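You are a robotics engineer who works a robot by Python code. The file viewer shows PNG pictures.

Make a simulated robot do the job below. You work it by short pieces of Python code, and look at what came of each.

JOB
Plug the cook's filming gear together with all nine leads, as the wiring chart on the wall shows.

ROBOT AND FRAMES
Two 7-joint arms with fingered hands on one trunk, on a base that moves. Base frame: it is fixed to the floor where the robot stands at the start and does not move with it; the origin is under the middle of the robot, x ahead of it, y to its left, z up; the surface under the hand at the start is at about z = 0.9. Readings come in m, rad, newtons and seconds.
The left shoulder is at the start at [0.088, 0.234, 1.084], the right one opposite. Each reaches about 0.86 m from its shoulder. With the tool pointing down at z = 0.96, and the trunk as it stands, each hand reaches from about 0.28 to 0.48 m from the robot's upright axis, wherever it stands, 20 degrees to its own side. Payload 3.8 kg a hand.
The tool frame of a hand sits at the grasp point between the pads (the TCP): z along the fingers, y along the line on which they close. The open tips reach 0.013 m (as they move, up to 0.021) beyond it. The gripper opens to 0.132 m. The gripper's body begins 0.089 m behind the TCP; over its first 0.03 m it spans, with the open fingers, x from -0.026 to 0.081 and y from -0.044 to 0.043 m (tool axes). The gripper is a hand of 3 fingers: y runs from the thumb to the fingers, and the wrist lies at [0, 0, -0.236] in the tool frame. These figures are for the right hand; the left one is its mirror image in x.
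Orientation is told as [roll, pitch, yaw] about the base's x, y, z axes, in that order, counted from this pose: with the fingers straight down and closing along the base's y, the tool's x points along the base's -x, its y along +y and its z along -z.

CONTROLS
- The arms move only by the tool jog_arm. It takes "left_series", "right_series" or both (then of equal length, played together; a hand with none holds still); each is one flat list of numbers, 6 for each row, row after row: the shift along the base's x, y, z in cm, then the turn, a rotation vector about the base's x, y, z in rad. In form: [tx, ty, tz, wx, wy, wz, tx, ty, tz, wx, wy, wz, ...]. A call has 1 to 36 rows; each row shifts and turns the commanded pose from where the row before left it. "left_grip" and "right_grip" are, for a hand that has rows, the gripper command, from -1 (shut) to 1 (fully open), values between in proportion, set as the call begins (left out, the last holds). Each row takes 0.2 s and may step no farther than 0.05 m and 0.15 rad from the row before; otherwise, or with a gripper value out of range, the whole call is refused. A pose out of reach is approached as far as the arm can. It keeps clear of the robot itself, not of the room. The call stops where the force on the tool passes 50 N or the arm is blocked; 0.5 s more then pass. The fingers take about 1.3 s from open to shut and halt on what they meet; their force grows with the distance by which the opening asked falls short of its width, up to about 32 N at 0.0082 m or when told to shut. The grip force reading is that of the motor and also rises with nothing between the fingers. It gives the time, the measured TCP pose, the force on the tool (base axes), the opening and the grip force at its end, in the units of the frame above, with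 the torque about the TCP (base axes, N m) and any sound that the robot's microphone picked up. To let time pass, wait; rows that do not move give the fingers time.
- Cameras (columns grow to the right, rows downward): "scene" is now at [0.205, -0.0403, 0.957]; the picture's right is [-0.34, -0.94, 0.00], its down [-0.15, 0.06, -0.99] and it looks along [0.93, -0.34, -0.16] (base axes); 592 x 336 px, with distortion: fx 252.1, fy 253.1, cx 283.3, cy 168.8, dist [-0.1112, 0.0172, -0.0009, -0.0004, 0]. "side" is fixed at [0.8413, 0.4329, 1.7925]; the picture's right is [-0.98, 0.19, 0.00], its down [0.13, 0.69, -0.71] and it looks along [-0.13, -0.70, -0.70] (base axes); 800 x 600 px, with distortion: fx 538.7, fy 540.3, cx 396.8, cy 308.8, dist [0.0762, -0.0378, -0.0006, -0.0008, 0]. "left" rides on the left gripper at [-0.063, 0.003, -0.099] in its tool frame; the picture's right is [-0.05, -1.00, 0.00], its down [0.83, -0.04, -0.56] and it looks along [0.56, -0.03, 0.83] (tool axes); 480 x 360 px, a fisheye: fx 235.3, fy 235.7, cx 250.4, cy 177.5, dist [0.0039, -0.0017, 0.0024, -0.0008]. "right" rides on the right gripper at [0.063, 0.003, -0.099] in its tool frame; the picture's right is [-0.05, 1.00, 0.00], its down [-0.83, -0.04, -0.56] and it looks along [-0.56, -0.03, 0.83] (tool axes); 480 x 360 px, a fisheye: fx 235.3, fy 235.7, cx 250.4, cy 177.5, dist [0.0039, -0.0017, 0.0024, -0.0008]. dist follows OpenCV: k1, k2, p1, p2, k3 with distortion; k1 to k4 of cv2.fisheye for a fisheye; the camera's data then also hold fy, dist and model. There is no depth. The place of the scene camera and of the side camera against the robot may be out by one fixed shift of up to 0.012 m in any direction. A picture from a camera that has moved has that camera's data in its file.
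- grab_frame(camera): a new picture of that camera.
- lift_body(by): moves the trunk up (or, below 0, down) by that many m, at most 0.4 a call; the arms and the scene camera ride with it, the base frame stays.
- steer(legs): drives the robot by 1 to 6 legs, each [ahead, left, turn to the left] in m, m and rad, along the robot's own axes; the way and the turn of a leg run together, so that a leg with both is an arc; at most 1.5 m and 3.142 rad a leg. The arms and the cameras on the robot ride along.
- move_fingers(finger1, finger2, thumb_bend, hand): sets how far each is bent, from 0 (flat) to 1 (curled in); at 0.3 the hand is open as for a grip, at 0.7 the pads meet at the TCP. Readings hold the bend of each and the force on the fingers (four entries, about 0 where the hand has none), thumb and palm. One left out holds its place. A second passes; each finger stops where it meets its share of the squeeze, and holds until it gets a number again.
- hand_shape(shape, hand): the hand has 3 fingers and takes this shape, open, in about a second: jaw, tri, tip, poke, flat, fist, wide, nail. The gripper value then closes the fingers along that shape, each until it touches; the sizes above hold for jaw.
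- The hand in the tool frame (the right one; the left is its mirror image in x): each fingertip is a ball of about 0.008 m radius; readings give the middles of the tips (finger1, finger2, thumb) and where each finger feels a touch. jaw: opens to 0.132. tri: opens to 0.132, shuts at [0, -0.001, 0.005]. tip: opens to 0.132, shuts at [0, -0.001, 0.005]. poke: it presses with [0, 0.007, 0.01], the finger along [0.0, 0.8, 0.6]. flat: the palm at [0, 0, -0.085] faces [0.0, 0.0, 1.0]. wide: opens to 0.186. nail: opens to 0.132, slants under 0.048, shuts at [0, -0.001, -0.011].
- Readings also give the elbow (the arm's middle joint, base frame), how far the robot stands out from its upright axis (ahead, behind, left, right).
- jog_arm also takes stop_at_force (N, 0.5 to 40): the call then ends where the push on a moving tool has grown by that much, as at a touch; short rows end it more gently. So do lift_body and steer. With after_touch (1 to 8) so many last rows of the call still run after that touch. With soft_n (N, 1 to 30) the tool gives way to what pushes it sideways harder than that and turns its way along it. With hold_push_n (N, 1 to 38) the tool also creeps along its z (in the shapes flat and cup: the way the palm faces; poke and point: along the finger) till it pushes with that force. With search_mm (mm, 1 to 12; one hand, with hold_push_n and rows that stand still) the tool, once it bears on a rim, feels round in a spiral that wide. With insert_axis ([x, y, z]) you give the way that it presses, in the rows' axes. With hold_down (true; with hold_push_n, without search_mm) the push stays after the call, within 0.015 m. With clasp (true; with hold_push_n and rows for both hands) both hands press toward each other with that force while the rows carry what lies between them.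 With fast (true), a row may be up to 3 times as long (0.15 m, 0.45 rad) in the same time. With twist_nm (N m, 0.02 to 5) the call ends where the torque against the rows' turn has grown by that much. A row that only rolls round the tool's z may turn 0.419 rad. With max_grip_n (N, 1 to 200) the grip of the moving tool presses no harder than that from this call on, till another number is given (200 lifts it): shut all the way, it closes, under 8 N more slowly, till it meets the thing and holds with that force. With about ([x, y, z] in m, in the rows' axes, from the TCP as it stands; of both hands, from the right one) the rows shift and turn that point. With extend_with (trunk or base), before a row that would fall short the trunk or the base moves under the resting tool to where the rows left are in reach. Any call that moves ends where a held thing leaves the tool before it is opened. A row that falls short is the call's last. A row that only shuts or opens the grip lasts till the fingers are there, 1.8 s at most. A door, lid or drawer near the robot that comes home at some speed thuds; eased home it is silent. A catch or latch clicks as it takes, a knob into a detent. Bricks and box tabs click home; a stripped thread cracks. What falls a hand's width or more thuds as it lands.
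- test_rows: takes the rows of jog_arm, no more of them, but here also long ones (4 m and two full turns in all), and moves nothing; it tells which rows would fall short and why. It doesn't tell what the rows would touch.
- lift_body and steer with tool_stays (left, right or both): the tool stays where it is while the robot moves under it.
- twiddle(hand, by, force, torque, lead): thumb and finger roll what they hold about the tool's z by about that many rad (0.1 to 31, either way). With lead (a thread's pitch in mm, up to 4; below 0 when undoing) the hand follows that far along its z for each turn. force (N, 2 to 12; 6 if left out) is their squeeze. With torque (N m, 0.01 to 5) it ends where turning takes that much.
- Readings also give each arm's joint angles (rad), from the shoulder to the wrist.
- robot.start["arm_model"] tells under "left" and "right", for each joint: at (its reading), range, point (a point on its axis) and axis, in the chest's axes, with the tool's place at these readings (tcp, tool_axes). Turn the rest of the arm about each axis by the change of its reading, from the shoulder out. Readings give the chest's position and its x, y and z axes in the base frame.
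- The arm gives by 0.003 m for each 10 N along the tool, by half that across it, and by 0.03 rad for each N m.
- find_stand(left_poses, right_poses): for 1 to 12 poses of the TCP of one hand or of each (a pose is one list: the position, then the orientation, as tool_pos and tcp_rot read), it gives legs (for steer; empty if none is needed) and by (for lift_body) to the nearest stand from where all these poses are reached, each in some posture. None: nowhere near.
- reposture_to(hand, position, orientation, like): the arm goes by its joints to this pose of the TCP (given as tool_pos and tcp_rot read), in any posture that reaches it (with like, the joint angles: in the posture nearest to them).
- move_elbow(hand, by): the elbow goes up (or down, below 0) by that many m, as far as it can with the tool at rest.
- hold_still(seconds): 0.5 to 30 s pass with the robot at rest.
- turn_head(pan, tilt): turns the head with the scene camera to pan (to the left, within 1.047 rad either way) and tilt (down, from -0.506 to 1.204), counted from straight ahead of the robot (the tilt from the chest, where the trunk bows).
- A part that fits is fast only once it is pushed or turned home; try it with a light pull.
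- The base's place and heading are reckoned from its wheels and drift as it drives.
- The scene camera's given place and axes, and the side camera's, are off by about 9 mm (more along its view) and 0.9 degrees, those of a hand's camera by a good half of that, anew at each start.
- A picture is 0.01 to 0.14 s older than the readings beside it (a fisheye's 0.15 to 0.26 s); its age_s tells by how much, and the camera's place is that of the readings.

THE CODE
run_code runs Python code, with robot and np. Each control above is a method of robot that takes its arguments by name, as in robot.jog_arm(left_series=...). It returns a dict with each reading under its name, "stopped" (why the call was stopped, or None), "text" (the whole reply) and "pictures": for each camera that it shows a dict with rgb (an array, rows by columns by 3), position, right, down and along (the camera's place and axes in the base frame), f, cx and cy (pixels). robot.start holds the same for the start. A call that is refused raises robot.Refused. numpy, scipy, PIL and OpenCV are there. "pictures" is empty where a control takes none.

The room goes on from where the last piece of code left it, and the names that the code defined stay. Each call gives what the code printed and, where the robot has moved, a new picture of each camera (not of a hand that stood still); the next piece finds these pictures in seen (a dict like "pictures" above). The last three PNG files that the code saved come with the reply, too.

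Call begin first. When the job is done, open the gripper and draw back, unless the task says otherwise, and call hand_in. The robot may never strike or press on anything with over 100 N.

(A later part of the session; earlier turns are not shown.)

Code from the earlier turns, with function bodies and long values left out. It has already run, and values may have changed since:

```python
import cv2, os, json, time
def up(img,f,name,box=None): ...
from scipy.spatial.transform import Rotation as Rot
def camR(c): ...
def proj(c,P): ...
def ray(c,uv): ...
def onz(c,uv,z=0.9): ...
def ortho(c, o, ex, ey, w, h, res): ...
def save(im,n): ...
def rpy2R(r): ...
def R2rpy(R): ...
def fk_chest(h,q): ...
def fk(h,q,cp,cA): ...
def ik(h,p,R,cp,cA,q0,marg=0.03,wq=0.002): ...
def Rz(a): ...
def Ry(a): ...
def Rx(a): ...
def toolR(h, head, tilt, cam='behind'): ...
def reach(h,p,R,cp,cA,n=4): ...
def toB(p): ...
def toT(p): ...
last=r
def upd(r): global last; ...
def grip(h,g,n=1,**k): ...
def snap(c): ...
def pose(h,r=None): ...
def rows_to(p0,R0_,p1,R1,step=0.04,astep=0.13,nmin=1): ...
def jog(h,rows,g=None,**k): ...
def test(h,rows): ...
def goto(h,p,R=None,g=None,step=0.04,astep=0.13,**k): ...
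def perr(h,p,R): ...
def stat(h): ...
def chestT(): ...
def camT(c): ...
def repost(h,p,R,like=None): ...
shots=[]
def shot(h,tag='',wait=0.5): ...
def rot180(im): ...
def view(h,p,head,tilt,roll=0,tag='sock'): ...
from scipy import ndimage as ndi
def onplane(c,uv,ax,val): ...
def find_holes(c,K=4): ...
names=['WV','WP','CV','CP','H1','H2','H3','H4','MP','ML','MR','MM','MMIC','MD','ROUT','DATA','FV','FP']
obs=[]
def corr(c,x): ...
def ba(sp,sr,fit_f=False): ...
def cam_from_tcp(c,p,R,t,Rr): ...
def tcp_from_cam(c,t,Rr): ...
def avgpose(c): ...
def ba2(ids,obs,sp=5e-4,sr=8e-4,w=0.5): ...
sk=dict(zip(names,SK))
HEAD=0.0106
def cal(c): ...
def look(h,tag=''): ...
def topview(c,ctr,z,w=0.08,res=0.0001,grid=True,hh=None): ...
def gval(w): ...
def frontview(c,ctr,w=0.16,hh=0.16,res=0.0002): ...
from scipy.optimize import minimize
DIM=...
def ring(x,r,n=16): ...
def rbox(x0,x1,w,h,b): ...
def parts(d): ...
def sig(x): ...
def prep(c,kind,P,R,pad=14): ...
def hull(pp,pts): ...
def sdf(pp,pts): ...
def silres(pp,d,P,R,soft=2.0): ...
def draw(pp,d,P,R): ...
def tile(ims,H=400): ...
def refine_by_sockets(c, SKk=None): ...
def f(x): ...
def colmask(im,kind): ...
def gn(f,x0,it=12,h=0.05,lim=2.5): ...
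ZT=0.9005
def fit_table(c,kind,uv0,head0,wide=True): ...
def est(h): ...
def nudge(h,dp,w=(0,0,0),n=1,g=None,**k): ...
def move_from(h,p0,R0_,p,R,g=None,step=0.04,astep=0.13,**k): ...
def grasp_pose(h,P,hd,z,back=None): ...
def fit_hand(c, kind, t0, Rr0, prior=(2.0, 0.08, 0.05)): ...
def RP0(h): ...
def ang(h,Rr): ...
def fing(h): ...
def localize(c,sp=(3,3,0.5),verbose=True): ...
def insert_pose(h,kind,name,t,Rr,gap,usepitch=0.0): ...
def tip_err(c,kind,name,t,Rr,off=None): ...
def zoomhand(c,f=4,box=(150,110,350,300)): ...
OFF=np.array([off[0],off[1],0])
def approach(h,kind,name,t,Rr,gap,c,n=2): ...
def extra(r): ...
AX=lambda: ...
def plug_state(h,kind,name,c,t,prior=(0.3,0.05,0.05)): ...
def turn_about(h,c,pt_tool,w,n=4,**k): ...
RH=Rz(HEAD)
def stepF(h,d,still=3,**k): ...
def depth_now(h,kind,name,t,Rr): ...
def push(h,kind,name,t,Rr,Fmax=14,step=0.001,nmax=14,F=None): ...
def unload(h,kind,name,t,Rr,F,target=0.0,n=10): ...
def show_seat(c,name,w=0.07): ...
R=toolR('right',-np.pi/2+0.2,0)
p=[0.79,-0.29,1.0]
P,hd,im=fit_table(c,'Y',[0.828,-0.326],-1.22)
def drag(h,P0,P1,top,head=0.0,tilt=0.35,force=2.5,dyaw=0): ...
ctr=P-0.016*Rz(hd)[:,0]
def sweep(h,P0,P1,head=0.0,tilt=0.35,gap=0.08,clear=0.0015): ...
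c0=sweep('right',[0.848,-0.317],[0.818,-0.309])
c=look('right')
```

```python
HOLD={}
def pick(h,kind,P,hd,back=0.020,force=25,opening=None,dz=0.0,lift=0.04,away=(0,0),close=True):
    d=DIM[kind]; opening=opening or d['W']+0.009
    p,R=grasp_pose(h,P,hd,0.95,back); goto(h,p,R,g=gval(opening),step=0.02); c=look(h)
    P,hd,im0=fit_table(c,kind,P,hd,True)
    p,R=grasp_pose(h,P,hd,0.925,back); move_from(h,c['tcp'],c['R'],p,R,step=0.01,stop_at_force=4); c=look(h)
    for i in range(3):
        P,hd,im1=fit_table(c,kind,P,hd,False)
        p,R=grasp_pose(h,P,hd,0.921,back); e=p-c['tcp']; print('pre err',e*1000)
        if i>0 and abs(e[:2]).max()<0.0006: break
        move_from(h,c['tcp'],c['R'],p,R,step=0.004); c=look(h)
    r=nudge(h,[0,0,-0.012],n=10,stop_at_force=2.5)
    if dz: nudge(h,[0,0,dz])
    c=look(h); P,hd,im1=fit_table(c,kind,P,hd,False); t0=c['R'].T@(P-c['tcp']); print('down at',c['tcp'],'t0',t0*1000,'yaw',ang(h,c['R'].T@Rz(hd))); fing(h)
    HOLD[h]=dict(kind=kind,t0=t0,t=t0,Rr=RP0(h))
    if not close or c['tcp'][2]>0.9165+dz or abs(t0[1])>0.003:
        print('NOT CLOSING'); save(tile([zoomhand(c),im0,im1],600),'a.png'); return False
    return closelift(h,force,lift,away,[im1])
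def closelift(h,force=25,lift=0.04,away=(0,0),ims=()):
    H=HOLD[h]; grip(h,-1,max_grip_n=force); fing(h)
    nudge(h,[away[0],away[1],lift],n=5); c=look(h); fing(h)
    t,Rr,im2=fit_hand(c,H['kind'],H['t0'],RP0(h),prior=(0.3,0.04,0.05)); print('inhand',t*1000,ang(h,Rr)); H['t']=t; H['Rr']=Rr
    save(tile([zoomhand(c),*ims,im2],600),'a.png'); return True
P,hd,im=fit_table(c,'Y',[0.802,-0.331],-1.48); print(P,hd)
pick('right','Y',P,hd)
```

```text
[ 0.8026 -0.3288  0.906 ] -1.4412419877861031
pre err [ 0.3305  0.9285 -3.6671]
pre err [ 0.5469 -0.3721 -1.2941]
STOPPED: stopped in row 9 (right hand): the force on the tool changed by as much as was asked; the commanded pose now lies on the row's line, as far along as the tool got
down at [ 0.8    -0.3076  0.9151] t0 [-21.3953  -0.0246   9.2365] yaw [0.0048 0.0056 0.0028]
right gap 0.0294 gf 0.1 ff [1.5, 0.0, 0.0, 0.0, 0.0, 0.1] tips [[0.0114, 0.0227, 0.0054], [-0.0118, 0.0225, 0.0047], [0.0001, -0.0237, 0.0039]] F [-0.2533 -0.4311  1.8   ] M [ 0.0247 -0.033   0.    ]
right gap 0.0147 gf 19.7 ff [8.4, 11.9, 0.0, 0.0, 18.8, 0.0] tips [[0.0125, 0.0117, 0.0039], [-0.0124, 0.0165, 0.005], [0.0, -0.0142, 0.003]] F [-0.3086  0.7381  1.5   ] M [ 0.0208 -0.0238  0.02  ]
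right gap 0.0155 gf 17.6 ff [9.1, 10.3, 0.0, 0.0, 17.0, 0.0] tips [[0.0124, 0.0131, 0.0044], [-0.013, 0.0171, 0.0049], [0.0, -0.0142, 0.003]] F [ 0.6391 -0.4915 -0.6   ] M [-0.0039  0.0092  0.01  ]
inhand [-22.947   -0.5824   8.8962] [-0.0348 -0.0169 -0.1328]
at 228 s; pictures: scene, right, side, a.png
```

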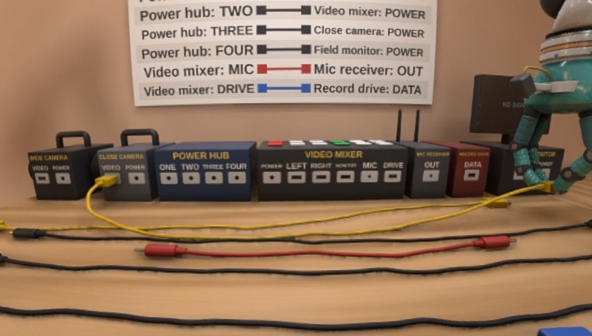

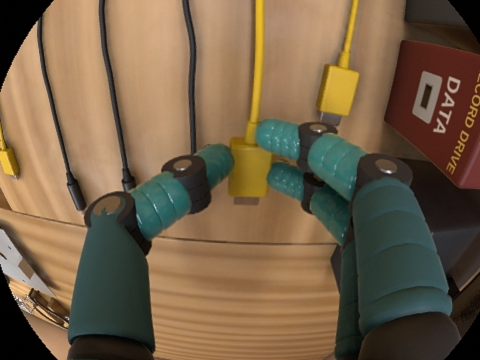

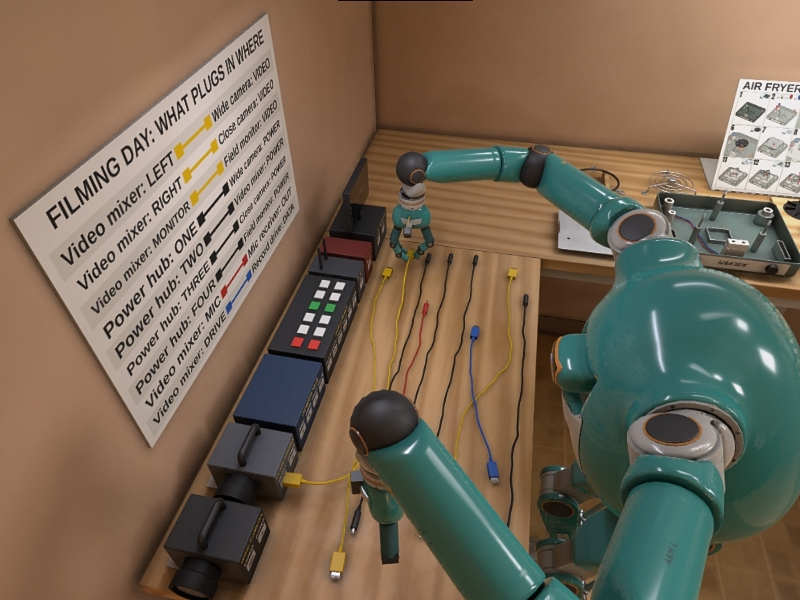

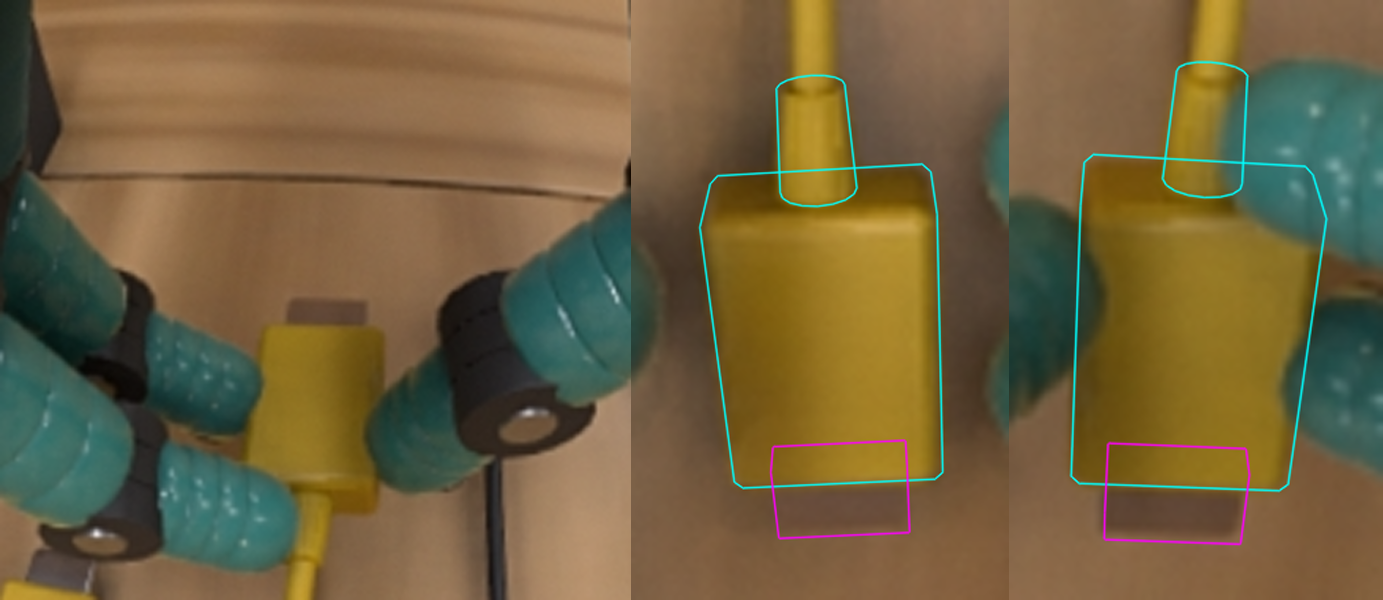

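```python
H=HOLD['right']
p,R=insert_pose('right','Y','MR',H['t'],H['Rr'],0.025); print(p)
goto('right',[0.79,-0.27,1.04],toolR('right',-1.2,0),step=0.02,stop_at_force=6)
goto('right',[0.80,-0.13,1.06],toolR('right',-0.5,0),step=0.025,astep=0.1)
goto('right',[0.82,p[1],1.04],R,step=0.025,astep=0.1); fing('right')
a=camT(snap('side'))['rgb']
goto('right',p,R,step=0.02); c=look('right'); fing('right'); stat('right')
off=localize(c)
t,Rr,im=plug_state('right','Y','MR',c,H['t'])
save(tile([zoomhand(c),im],600),'a.png'); save(a,'b.png')
```

```text
[ 0.8381 -0.0142  0.9487]
right gap 0.0155 gf 17.6 ff [8.8, 10.2, 0.0, 0.1, 16.1, 0.0] tips [[0.012, 0.0115, 0.0037], [-0.013, 0.0171, 0.0049], [0.0, -0.0142, 0.003]] F [-0.0453 -0.6693 -0.8   ] M [ 0.0077 -0.0185 -0.04  ]
right gap 0.0155 gf 17.5 ff [8.7, 10.2, 0.1, 0.1, 16.0, 0.0] tips [[0.012, 0.0115, 0.0037], [-0.013, 0.0171, 0.0049], [0.0, -0.0142, 0.003]] F [-0.2163  0.7767 -0.3   ] M [ 0.0208 -0.0238 -0.04  ]
right p [ 0.8381 -0.0147  0.948 ] z-axis [ 0.0023 -0.0017 -1.    ] x-axis [-0.9901 -0.1405 -0.002 ] F [-0.2163  0.7767 -0.3   ] gap 0.0155 q [1.785, 0.651, -1.23, 1.253, 1.578, -1.618, -0.731]
seen ['ROUT', 'H2', 'MR', 'H3', 'ML'] off [ 0.3326 -0.2763 -0.7912] rot [-0.0632  0.1729  0.9989] res 0.228054287798102
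inhand [-22.6542  -0.6693   8.5695] [-0.0449 -0.0193 -0.1299] tip err [-25.292   -0.6563  -0.3682] plug rpy [-0.0465 -0.0221  0.0007] F [ 0.2536  0.1711 -0.19  ]
at 238 s; pictures: scene, right, side, a.png, b.png
```

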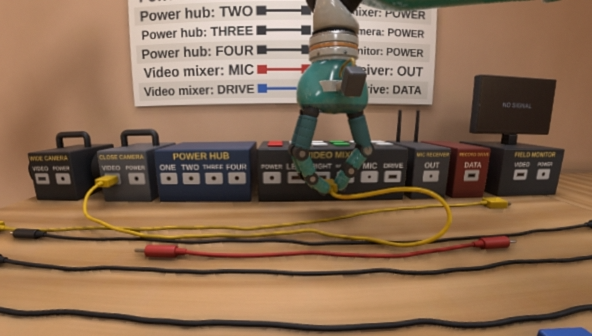

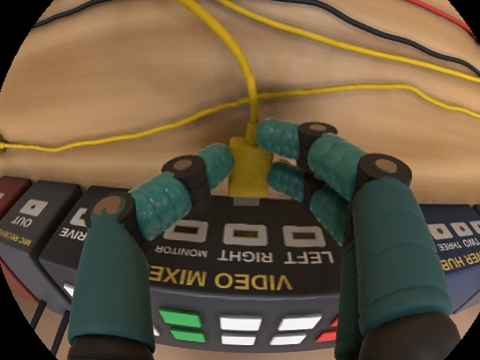

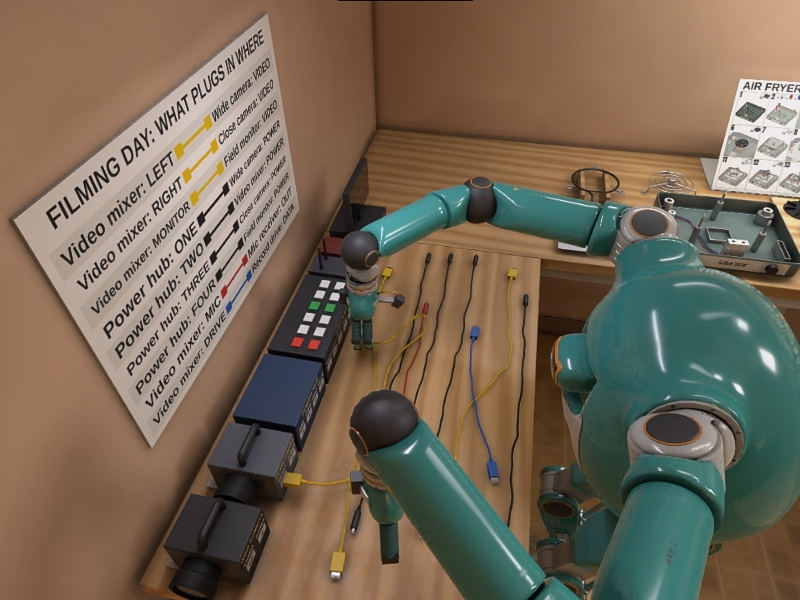

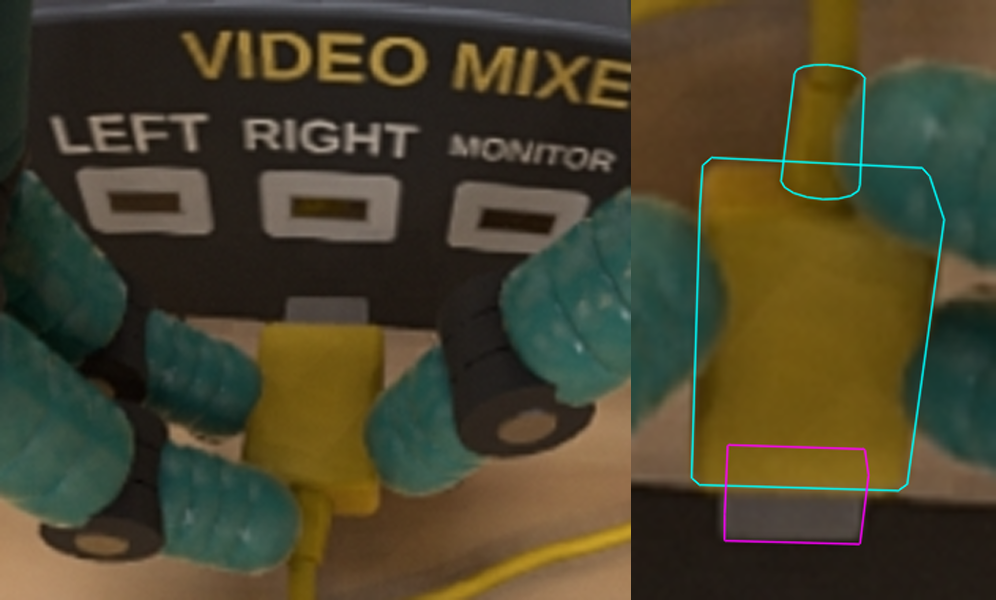

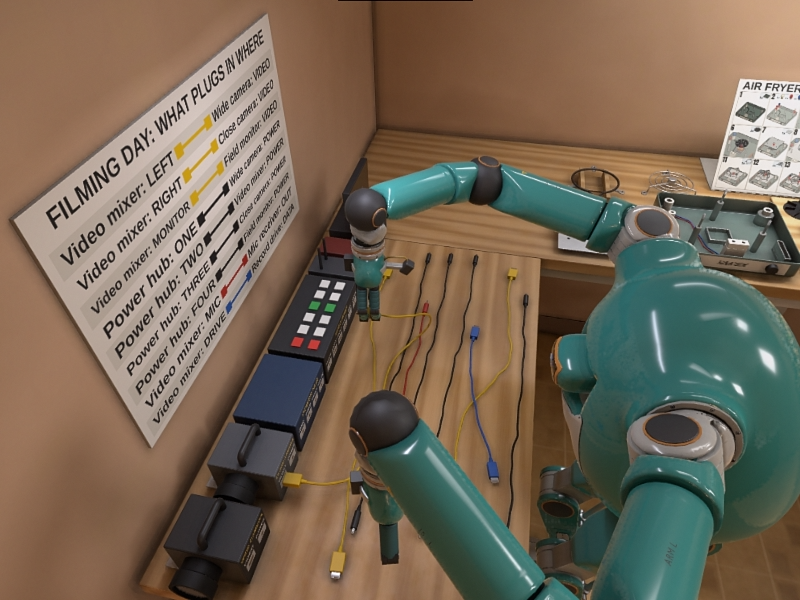

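```python
def insert_pose(h,kind,name,t,Rr,gap,usepitch=0.5,useroll=1.0):
    a=ang(h,Rr); Rp=RP0(h)@Rot.from_euler('xyz',[0 if DIM[kind]['round'] else a[0]*useroll,a[1]*usepitch,a[2]]).as_matrix()
    R=Rz(HEAD)@Rp.T
    tip=t+Rr[:,0]*DIM[kind]['tl']
    return sk[name]-OFF-gap*Rz(HEAD)[:,0]-R@tip,R
def approach(h,kind,name,t,Rr,gap,c,n=4):
    for i in range(n):
        p,R=insert_pose(h,kind,name,t,Rr,gap)
        k=1.0 if i<2 else 0.6
        off=localize(c,verbose=False) if i>0 else None
        cur=c['tcp']+((off-OFF)*0.7 if off is not None and np.abs(off-OFF).max()<0.002 else 0)
        move_from(h,cur,c['R'],cur+(p-cur)*k,R,step=0.006,**({'stop_at_force':5} if i==0 else {})); c=look(h)
        off=localize(c,verbose=False); off=OFF+(off-OFF)*0.7 if off is not None and np.abs(off-OFF).max()<0.002 else OFF
        e=tip_err(c,kind,name,t,Rr,off); print('tip err',e*1000,'off',(off-OFF)*1000)
        if abs(e[1:]).max()<0.00035 and i>0: break
    return c,e
def touch(h,e0,Ft=2.5,maxd=0.004):
    # step forward until force; returns commanded tip depth (mm rel. plate) and force
    x=e0; F=stepF(h,[0,0,0]); F0=F.copy()
    while x<maxd:
        F=stepF(h,[0.0007,0,0]); x+=0.0007; print('  x %.1f'%(x*1000),np.round(F,1))
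        if F[0]-F0[0]<-Ft: break
    return x,F
def zoomtip(c,kind,t,Rr,f=10,w=45,hh=32):
    uv=proj(c,c['tcp']+c['R']@(t+Rr[:,0]*DIM[kind]['tl']*0.7))[0].astype(int)
    im=rot180(c['rgb'][uv[1]-hh:uv[1]+hh,uv[0]-w:uv[0]+w]).astype(np.float32)
    im=np.clip((im/np.percentile(im,99.5))**0.8*255,0,255).astype(np.uint8)
    return cv2.resize(im,None,fx=f,fy=f,interpolation=cv2.INTER_CUBIC)
OFF=np.array([off[0],off[1],0])*0.7+OFF*0.3
c,e=approach('right','Y','MR',t,Rr,0.002,c)
a=zoomtip(c,'Y',t,Rr)
x,F=touch('right',e[0]); c=look('right'); print(tip_err(c,'Y','MR',t,Rr)*1000)
save(np.hstack([a,zoomtip(c,'Y',t,Rr)]),'a.png')
```

```text
tip err [-1.5014 -1.1731 -0.4221] off [ 0.0359 -0.407  -0.6431]
tip err [-2.5071  0.1544  0.3291] off [-0.1886  0.5392  0.2025]
  x -1.8 [-0.1  0.   0.1]
  x -1.1 [ 0.2 -0.1 -0.4]
  x -0.4 [-0.9 -0.1 -0.6]
  x 0.3 [-3.   0.1 -0.2]
[ 0.1721 -1.4502 -0.0081]
at 246 s; pictures: scene, right, side, a.png
```

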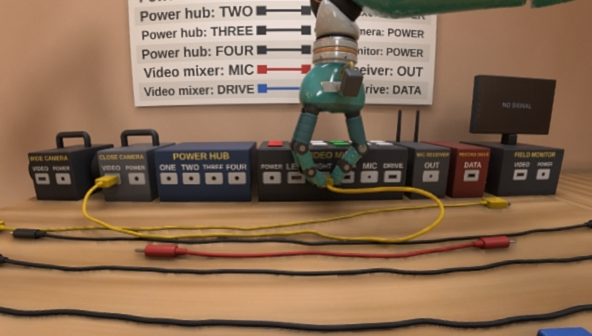

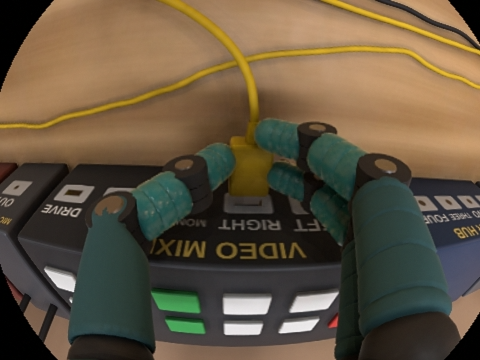

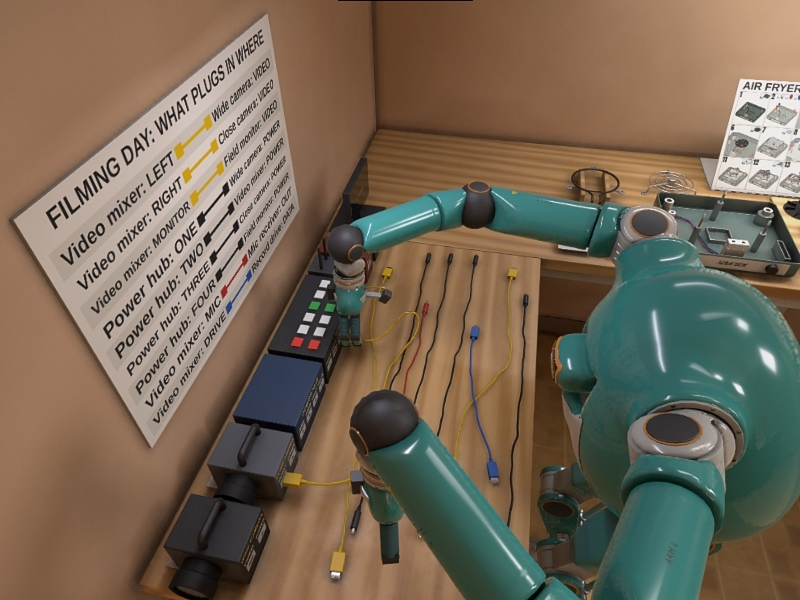

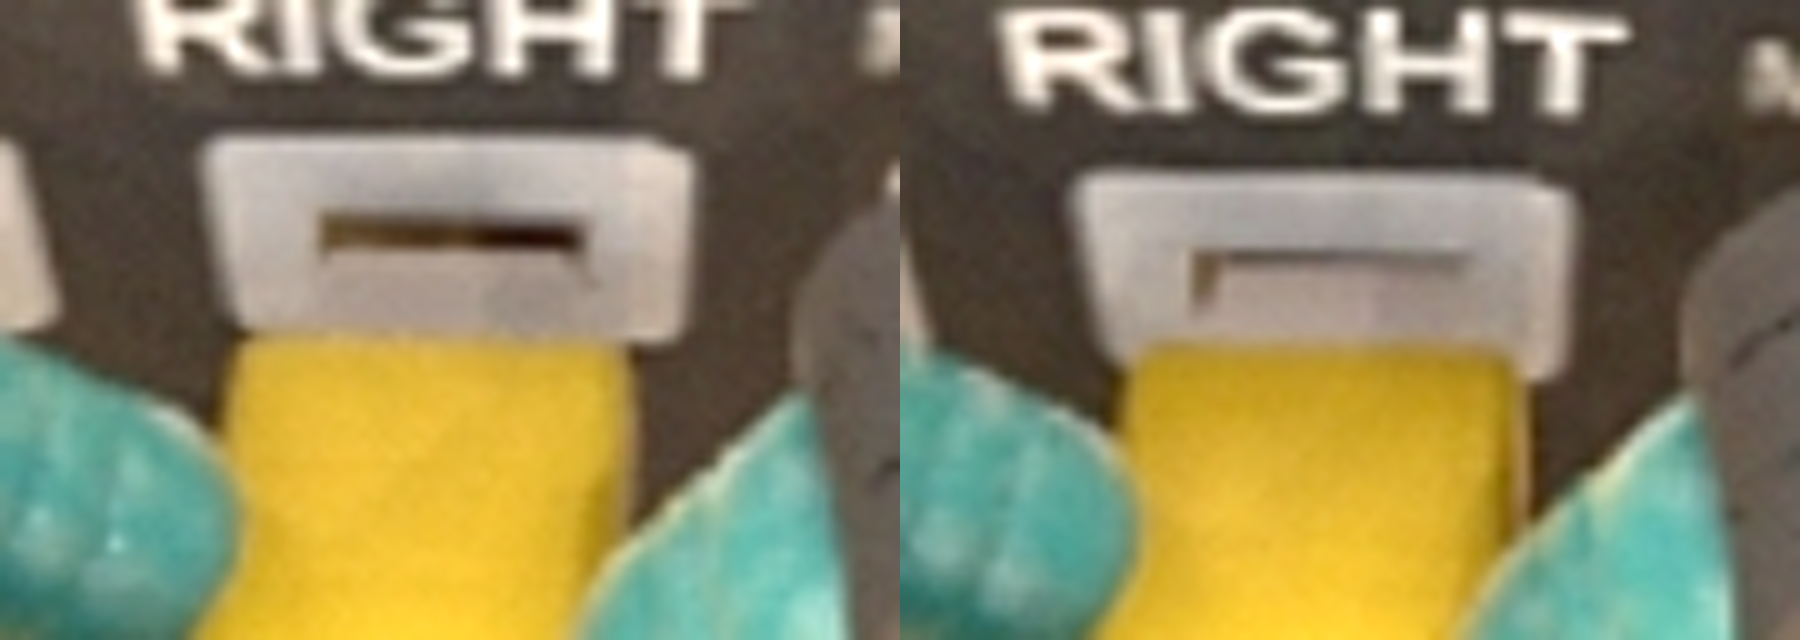

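```python
REF={}
def patch_pts(name,res=0.0004):
    vs=np.arange(0.018,-0.018,-res); zs=np.arange(0.026,-0.011,-res)
    V,Z=np.meshgrid(vs,zs)
    return sk[name]+V[...,None]*RH[:,1]+Z[...,None]*np.array([0,0,1.]),V,Z
def samp(c,P,img=None):
    uv=proj(c,P.reshape(-1,3)).astype(np.float32).reshape(P.shape[:-1]+(2,))
    return cv2.remap(c['rgb'].astype(np.float32) if img is None else img,uv[...,0],uv[...,1],cv2.INTER_CUBIC)
for k,nm in enumerate(names):
    best=None
    for i,kk,uv in obs:
        if kk!=k: continue
        c_=cal(shots[i]); P,V,Z=patch_pts(nm); rgb=samp(c_,P)
        teal=(rgb[...,1]>1.18*rgb[...,0]+3)&(rgb[...,1]>0.9*rgb[...,2])
        dv=c_['position']-sk[nm]; sc=np.linalg.norm(dv)+2*abs(dv[1])+teal.mean()*20
        if best is None or sc<best[0]: best=(sc,i,uv)
    c_=refine_by_sockets(cal(shots[best[1]])); P,V,Z=patch_pts(nm)
    REF[nm]=samp(c_,P)
save(np.vstack([np.hstack([cv2.resize(np.clip(REF[n]*1.3,0,255).astype(np.uint8),None,fx=2,fy=2) for n in names[i:i+9]]) for i in(0,9)]),'b.png')
def match(c,name,zmin=0.0045,rng_mm=3.0):
    # finds shift (dv,dz) of the patch in the socket plane (world) that matches picture; returns world->cam ray info
    P,V,Z=patch_pts(name); d=dict(c); d['position']=c['position']+OFF
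    ref=cv2.GaussianBlur(REF[name].mean(2),(0,0),1.0); img=c['rgb'].astype(np.float32); gray=img.mean(2)
    rgb=samp(d,P,img); bad=((rgb[...,1]>1.15*rgb[...,0]+2)&(rgb[...,1]>0.9*rgb[...,2]))
    m=(Z>zmin)&~ndi.binary_dilation(bad,iterations=5)
    a=ref[m]-ref[m].mean(); a/=np.linalg.norm(a)
    def sc(x):
        b=cv2.GaussianBlur(samp(d,P+x[0]*1e-3*RH[:,1]+np.array([0,0,x[1]*1e-3]),gray),(0,0),0.7)[m]; b=b-b.mean(); return -(a@b)/np.linalg.norm(b)
    g=np.arange(-rng_mm,rng_mm+.1,1.0); best=min(((sc([i,j]),i,j) for i in g for j in np.arange(-5,5.1,1.0)))
    s=minimize(sc,best[1:],method='Nelder-Mead',options=dict(xatol=0.02,fatol=1e-5,initial_simplex=np.array(best[1:])+np.array([[0,0],[.5,0],[0,.5]])))
    return s.x*1e-3,-s.fun,m.mean()
def vis_err(c,kind,name,t,Rr,contact=None,zmin=0.0045):
    # tip error (socket axes). contact: known axial place of the tip, else the height reading is trusted
    x,q,mm=match(c,name,zmin); cam=c['position']+OFF
    S=sk[name]+x[0]*RH[:,1]+np.array([0,0,x[1]]); ray_=S+np.array([0,0,0.012])-cam
    tip=c['tcp']+OFF+c['R']@(t+Rr[:,0]*DIM[kind]['tl'])
    e=(tip-S)@RH; rr=ray_@RH
    lam=(-x[1]/rr[2]) if contact is None else (e[0]-contact)/rr[0]
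    return e-lam*rr,q
for cc in (cal(shots[-2]),c):
    print(match(cc,'MR')); print(vis_err(cc,'Y','MR',t,Rr)[0]*1000,vis_err(cc,'Y','MR',t,Rr,0)[0]*1000,tip_err(cc,'Y','MR',t,Rr)*1000)
```

```text
(array([-0.0006, -0.0003]), np.float64(0.958977997303009), np.float64(0.5806451612903226))
[-1.9964  0.228   0.1267] [ 0.      0.4369 -1.9828] [-2.3242 -0.3868  0.1267]
(array([-0.0004, -0.0008]), np.float64(0.9504147171974182), np.float64(0.5806451612903226))
[ 0.8745 -0.9561 -0.0081] [ 0.     -1.0628  0.9477] [ 0.1721 -1.4502 -0.0081]
at 246 s; pictures: b.png
```

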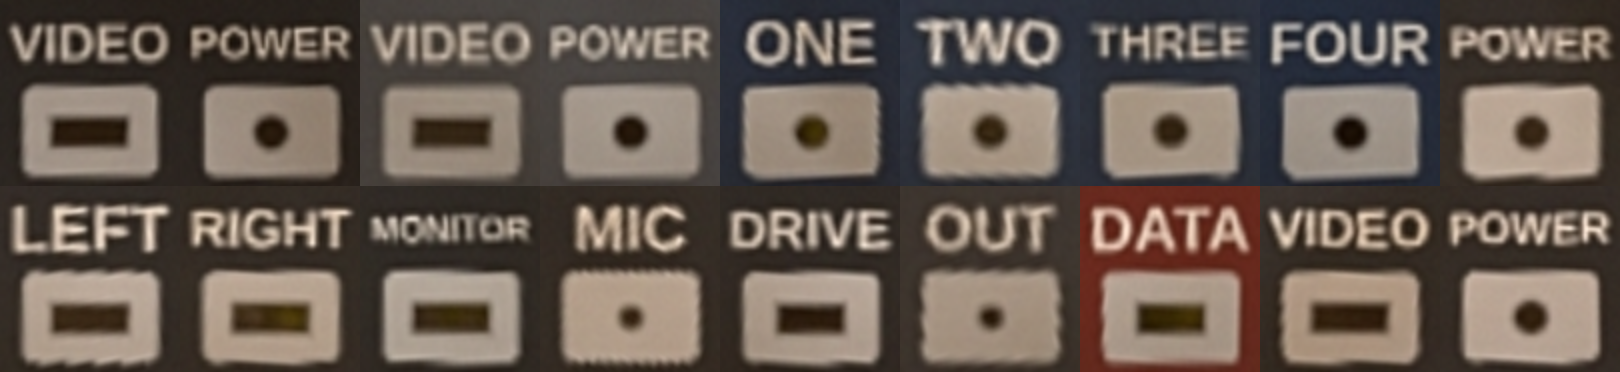

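```python
def refit(h,c,kind,t,Rr):
    d=DIM[kind]; Rt=c['R']; pt=c['tcp']; pp=prep(c,kind,pt+Rt@t,Rt@Rr,10)
    def f(x):
        f.Rr=Rr@Rz(x[2]*0.05); f.t=t+np.r_[x[:2],0]*1e-3+0.02*(f.Rr-Rr)[:,0]
        return silres(pp,d,pt+Rt@f.t,Rt@f.Rr,2)
    gn(f,np.zeros(3),8); return f.t,f.Rr
def seek(h,kind,name,t,Rr,n=8,zb=0.0):
    ims=[]; F=stepF(h,[0,0,0]); inside=False
    for i in range(n):
        c=look(h); t2,Rr2=refit(h,c,kind,t,Rr)
        e0,q=vis_err(c,kind,name,t2,Rr2); e,_=vis_err(c,kind,name,t2,Rr2,0)
        print('F',np.round(F,1),'free',np.round(e0*1000,2),'contact',np.round(e*1000,2),'q %.2f'%q,'slip',np.round((t2-t)*1000,2))
        ims.append(zoomtip(c,kind,t,Rr,5))
        if e0[0]>0.0017: inside=True; break
        if F[0]<-1.2:
            dz=-(0.6*e[2]+0.4*e0[2])+zb; dv=-e[1]
            F=stepF(h,[-0.0006,dv,dz]); F=stepF(h,[0.0006,0,0])
        k=0
        while F[0]>-2.2 and k<4:
            F=stepF(h,[0.0007,0,0]); k+=1
    while len(ims)%4: ims.append(ims[0]*0)
    save(np.vstack([np.hstack(ims[i:i+4]) for i in range(0,len(ims),4)]),'b.png')
    return inside,F,c
inside,F,c=seek('right','Y','MR',t,Rr,4); print(inside)
```

```text
F [-2.6 -0.2 -0.8] free [ 0.46 -0.48  0.01] contact [ 0.   -0.53  0.52] q 0.95 slip [0.35 0.49 0.  ]
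F [-2.3 -0.5 -0.1] free [ 0.91  0.05 -0.22] contact [ 0.   -0.05  0.77] q 0.95 slip [0.12 0.55 0.01]
F [-2.5 -0.  -0.3] free [ 0.54 -0.01  0.33] contact [ 0.   -0.07  0.92] q 0.95 slip [0.1  0.6  0.01]
F [-2.3  0.1  0.1] free [ 0.09 -0.2   0.04] contact [-0.   -0.21  0.14] q 0.94 slip [0.06 0.68 0.01]
False
at 257 s; pictures: scene, side, b.png
```

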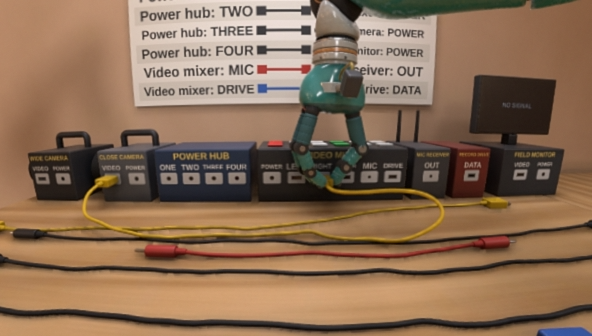

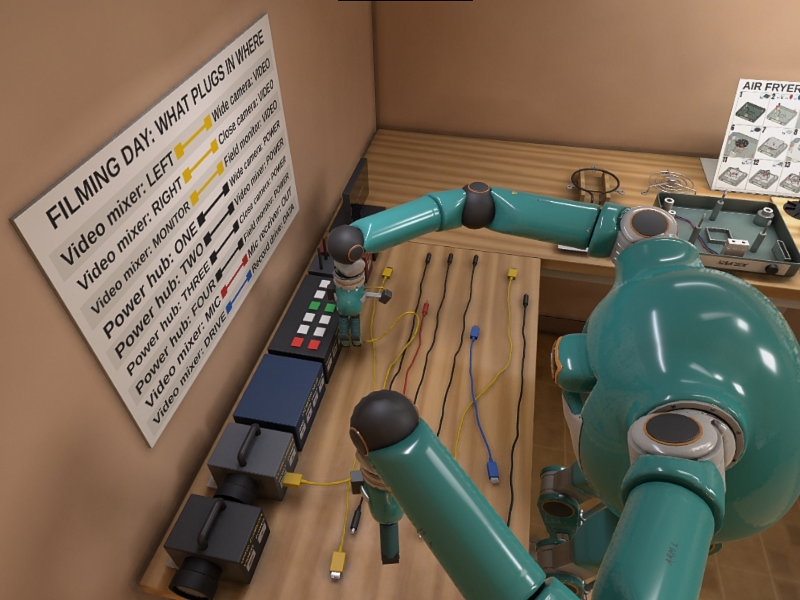

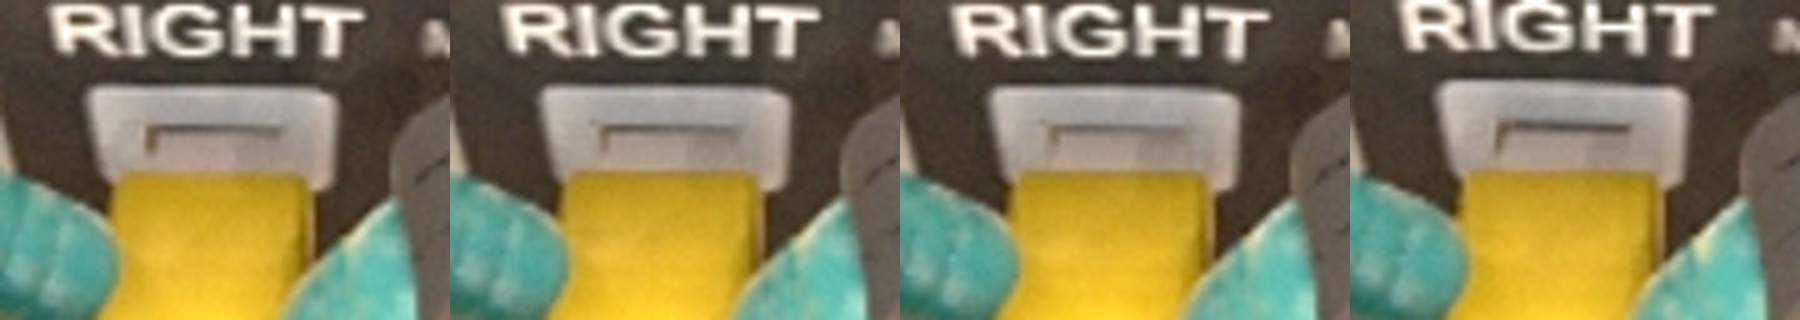

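```python
ims=[]
def probe(h,kind,name,t,Rr,F):
    c=look(h); t2,Rr2=refit(h,c,kind,t,Rr)
    e0,q=vis_err(c,kind,name,t2,Rr2); e,_=vis_err(c,kind,name,t2,Rr2,0)
    print('F',np.round(F,1),'free',np.round(e0*1000,2),'contact',np.round(e*1000,2),'q %.2f'%q,'slip',np.round((t2-t)*1000,2),'yaw %.3f'%ang(h,Rr2)[2])
    ims.append(zoomtip(c,kind,t,Rr,7)); return c,e0,e
def showims(n=3,name='b.png'):
    L=list(ims)
    while len(L)%n: L.append(L[0]*0)
    save(np.vstack([np.hstack(L[i:i+n]) for i in range(0,len(L),n)]),name); ims.clear()
probe('right','Y','MR',t,Rr,F)
stepF('right',[-0.001,0.0005,0.0004]); F=stepF('right',[0.001,0,0]); probe('right','Y','MR',t,Rr,F)
for i in range(4):
    F=stepF('right',[0.0007,0,0]); probe('right','Y','MR',t,Rr,F)
    if F[0]<-6: break
showims()
```

```text
F [-2.3  0.1 -0.3] free [ 0.08 -0.24  0.04] contact [ 0.   -0.25  0.12] q 0.94 slip [0.09 0.65 0.01] yaw -0.120
F [-1.2 -1.5 -0.8] free [0.82 0.58 0.12] contact [-0.    0.49  1.02] q 0.95 slip [0.12 0.45 0.  ] yaw -0.126
F [-2.9  0.4  0. ] free [ 1.16  0.61 -0.52] contact [0.   0.47 0.75] q 0.94 slip [0.02 0.69 0.01] yaw -0.119
F [-3.9  0.   0.4] free [1.02 0.42 0.5 ] contact [0.   0.3  1.63] q 0.94 slip [0.06 0.58 0.01] yaw -0.123
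F [-3.7 -0.2 -0.1] free [1.07 0.45 0.5 ] contact [0.   0.33 1.68] q 0.94 slip [0.05 0.58 0.01] yaw -0.123
F [-4.8  0.1 -0.5] free [1.6  0.61 0.5 ] contact [0.   0.43 2.29] q 0.94 slip [0.35 0.63 0.01] yaw -0.123
at 268 s; pictures: scene, side, b.png
```

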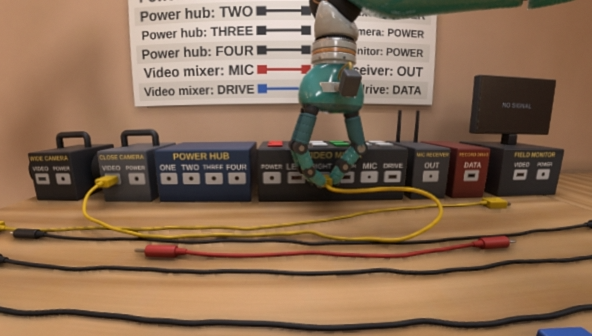

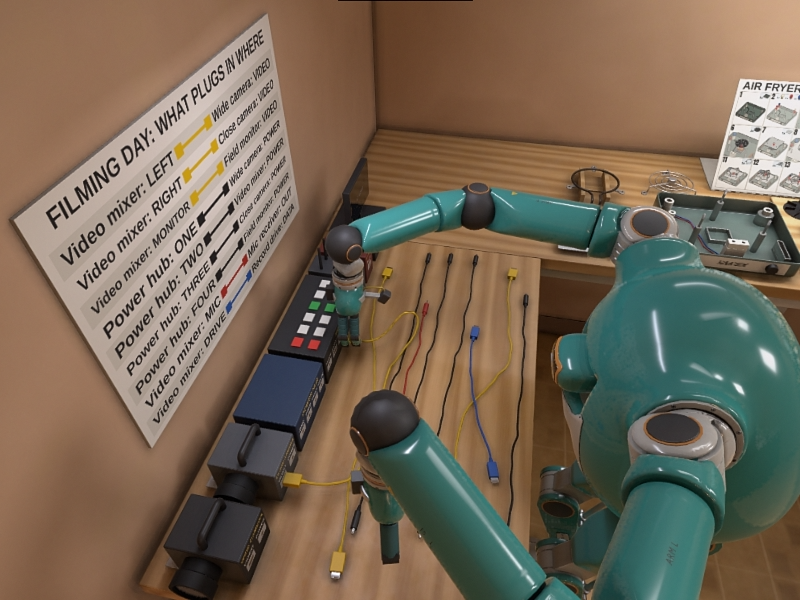

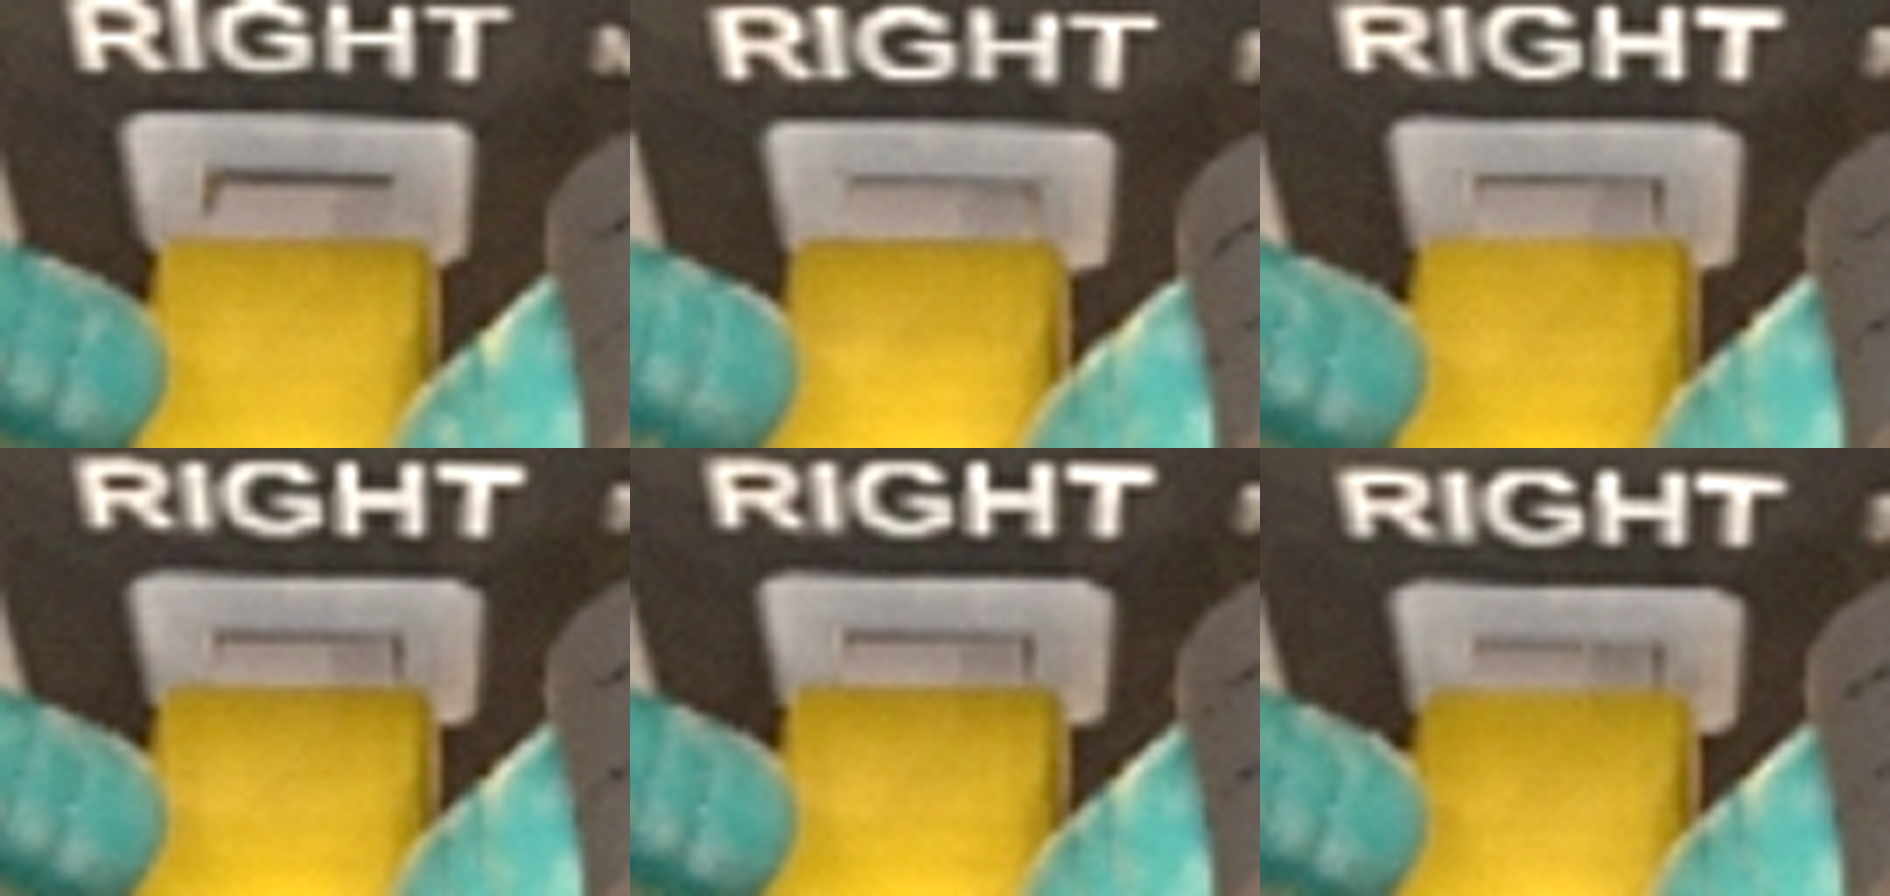

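```python
SND=[]
def stepF(h,d,still=3,**k):
    rows=[list(np.r_[toB(RH@np.array(d))*100,0,0,0])]+[[0]*6]*still
    r=jog(h,rows,**k); F=toT(r.get(h+'_mean force',r[h+'_force']))@RH
    ex=[l for l in extra(r) if 'joints allow' not in l]
    if ex: print('   ',ex); SND.extend(ex)
    return F
def push(h,kind,name,t,Rr,Fmax=18,step=0.001,nmax=22,F=None,Fend=16):
    if F is None: F=stepF(h,[0,0,0])
    SND.clear()
    for i in range(nmax):
        lat=np.clip(np.sign(F[1:])*np.maximum(abs(F[1:])-0.5,0)*0.00015,-0.0005,0.0005)
        F=stepF(h,np.r_[step,lat]); print('tip',np.round(depth_now(h,kind,name,t,Rr),1),'F',np.round(F,1),'ff',last[h+'_finger forces'])
        if F[0]<-Fmax or (any('snap' in s for s in SND) and F[0]<-Fend): break
    return F
F=push('right','Y','MR',t,Rr,F=F)
probe('right','Y','MR',t,Rr,F); showims(1)
```

```text
tip [2.1 0.4 0.8] F [-6.6 -0.5 -0. ] ff [13.9, 12.6, 0.1, 0.0, 22.9, 0.0]
tip [ 2.   0.5 -0.8] F [-6.8 -1.  -0.2] ff [14.2, 12.4, 0.0, 0.0, 23.1, 0.0]
tip [ 2.7 -0.4 -0.7] F [-8.8 -1.   0.1] ff [14.6, 12.1, 0.1, 0.1, 23.1, 0.1]
tip [ 3.  -0.2 -0.7] F [-10.2  -1.6   0.3] ff [14.9, 12.2, 0.0, 0.0, 23.3, 0.1]
tip [ 3.7  1.  -0.2] F [-12.   -1.9   0.1] ff [15.5, 11.8, 0.1, 0.1, 23.4, 0.0]
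tip [ 3.9  1.1 -0.1] F [-12.6  -2.    0.3] ff [15.6, 11.7, 0.1, 0.0, 23.6, 0.0]
tip [4.2 2.2 0. ] F [-14.1  -1.5   0.8] ff [16.8, 11.9, 0.1, 0.0, 23.4, 0.0]
    ['heard: snap']
tip [ 7.4 -0.1  0.9] F [-12.7  -1.5   1. ] ff [15.4, 12.3, 0.0, 0.0, 23.0, 0.1]
tip [ 7.7 -0.   0.9] F [-10.1  -1.2   0. ] ff [15.2, 12.3, 0.0, 0.0, 22.8, 0.0]
tip [ 7.9 -0.8 -0.6] F [-13.2  -1.8   0.2] ff [16.0, 12.1, 0.0, 0.0, 23.1, 0.0]
tip [ 8.  -1.  -0.5] F [-15.2  -1.    0.3] ff [17.6, 12.9, 0.0, 0.0, 22.7, 0.1]
tip [ 8.1 -0.9 -0.6] F [-17.2  -2.4   0.2] ff [18.7, 12.5, 0.0, 0.1, 23.4, 0.1]
F [-17.2  -2.4   0.2] free [ 8.15  0.53 -0.06] contact [ 0.   -0.47 10.06] q 0.90 slip [ 0.8   0.45 -0.  ] yaw -0.132
at 279 s; pictures: scene, right, side, b.png
```

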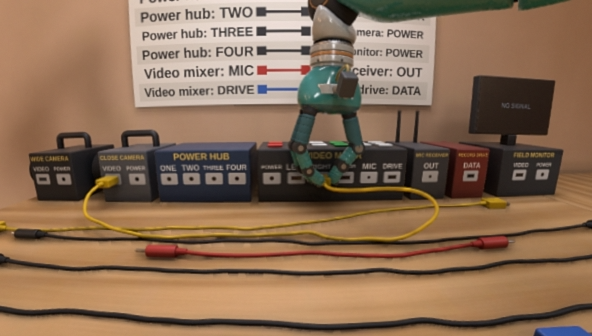

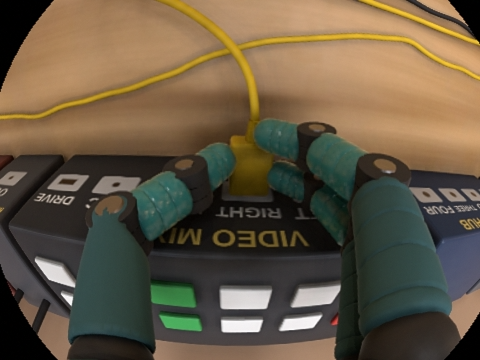

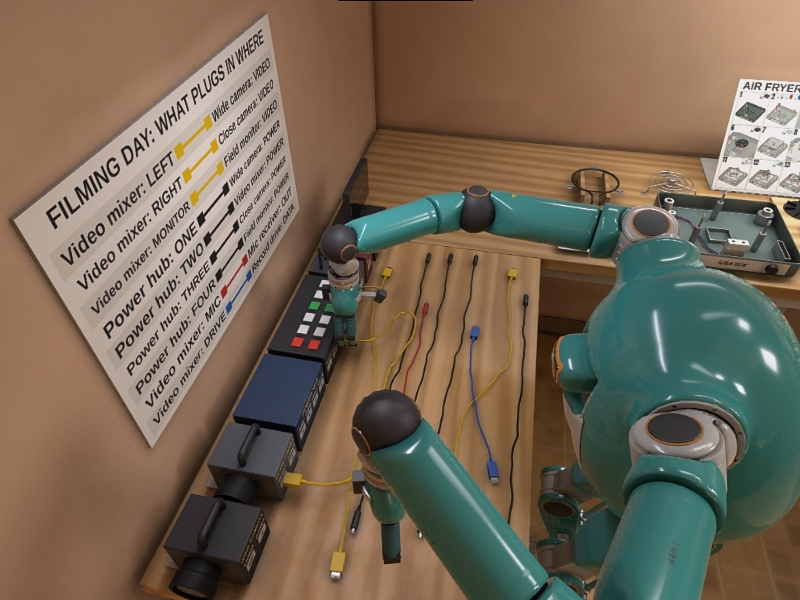

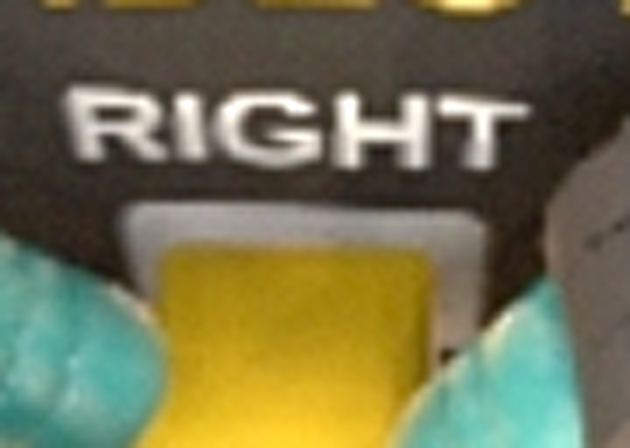

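```python
def unload(h,F,target=0.0,n=12,tol=0.9):
    for i in range(n):
        d=np.clip((F-np.array([target,0,0]))*np.array([0.00028,0.00015,0.00015]),-0.002,0.002)
        F=stepF(h,d)
        if abs(F[0]-target)<tol and abs(F[1:]).max()<1.5: break
    print('unloaded F',np.round(F,1)); return F
def release(h,kind,name,t,Rr,F,opening=None,back=0.004,pull=2.5):
    F=unload(h,F,pull); print('pull: tip',np.round(depth_now(h,kind,name,t,Rr),1)); F=unload(h,F,0)
    r=grip(h,gval(opening or DIM[kind]['W']+0.006)); fing(h)
    c=look(h); t2,Rr2=refit(h,c,kind,t,Rr); e,q=vis_err(c,kind,name,t2,Rr2,zmin=0.0085); print('released: tip',np.round(e*1000,2),'q',q)
    im=zoomhand(c)
    r=nudge(h,[-back,0,0.035],n=7,stop_at_force=5); goto(h,pose(h)[0]+[-0.04,0,0.05]); return im
im=release('right','Y','MR',t,Rr,F); save(im,'b.png')
goto('right',[0.70,-0.28,1.08],toolR('right',-0.3,0))
goto('left',[0.76,0.41,1.0],toolR('left',np.pi/2,0),g=gval(0.05)); stat('left')
c=look('left'); save(topview(c,[0.78,0.38],0.905,0.2,0.00025),'a.png')
```

```text
unloaded F [1.9 1.5 0. ]
pull: tip [8.6 0.1 0.4]
unloaded F [ 0.7  0.6 -0. ]
right gap 0.0264 gf 0.0 ff [0.0, 0.0, 0.0, 0.0, 0.0, 0.1] tips [[0.0131, 0.0217, 0.0063], [-0.0119, 0.0225, 0.0049], [0.0004, -0.0237, 0.0044]] F [ 0.1845  0.0771 -0.1   ] M [-0.0092 -0.0039  0.01  ]
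released: tip [8.14 0.51 0.15] q 0.9443158507347107
left p [0.7612 0.409  1.0006] z-axis [ 0.002  0.004 -1.   ] x-axis [-0.0008  1.      0.004 ] F [-0.1762 -0.6156 -0.5   ] gap 0.0485 q [1.494, 1.442, -0.962, 1.686, 1.693, -1.709, 0.62]
at 294 s; pictures: scene, right, left, side, b.png, a.png
```

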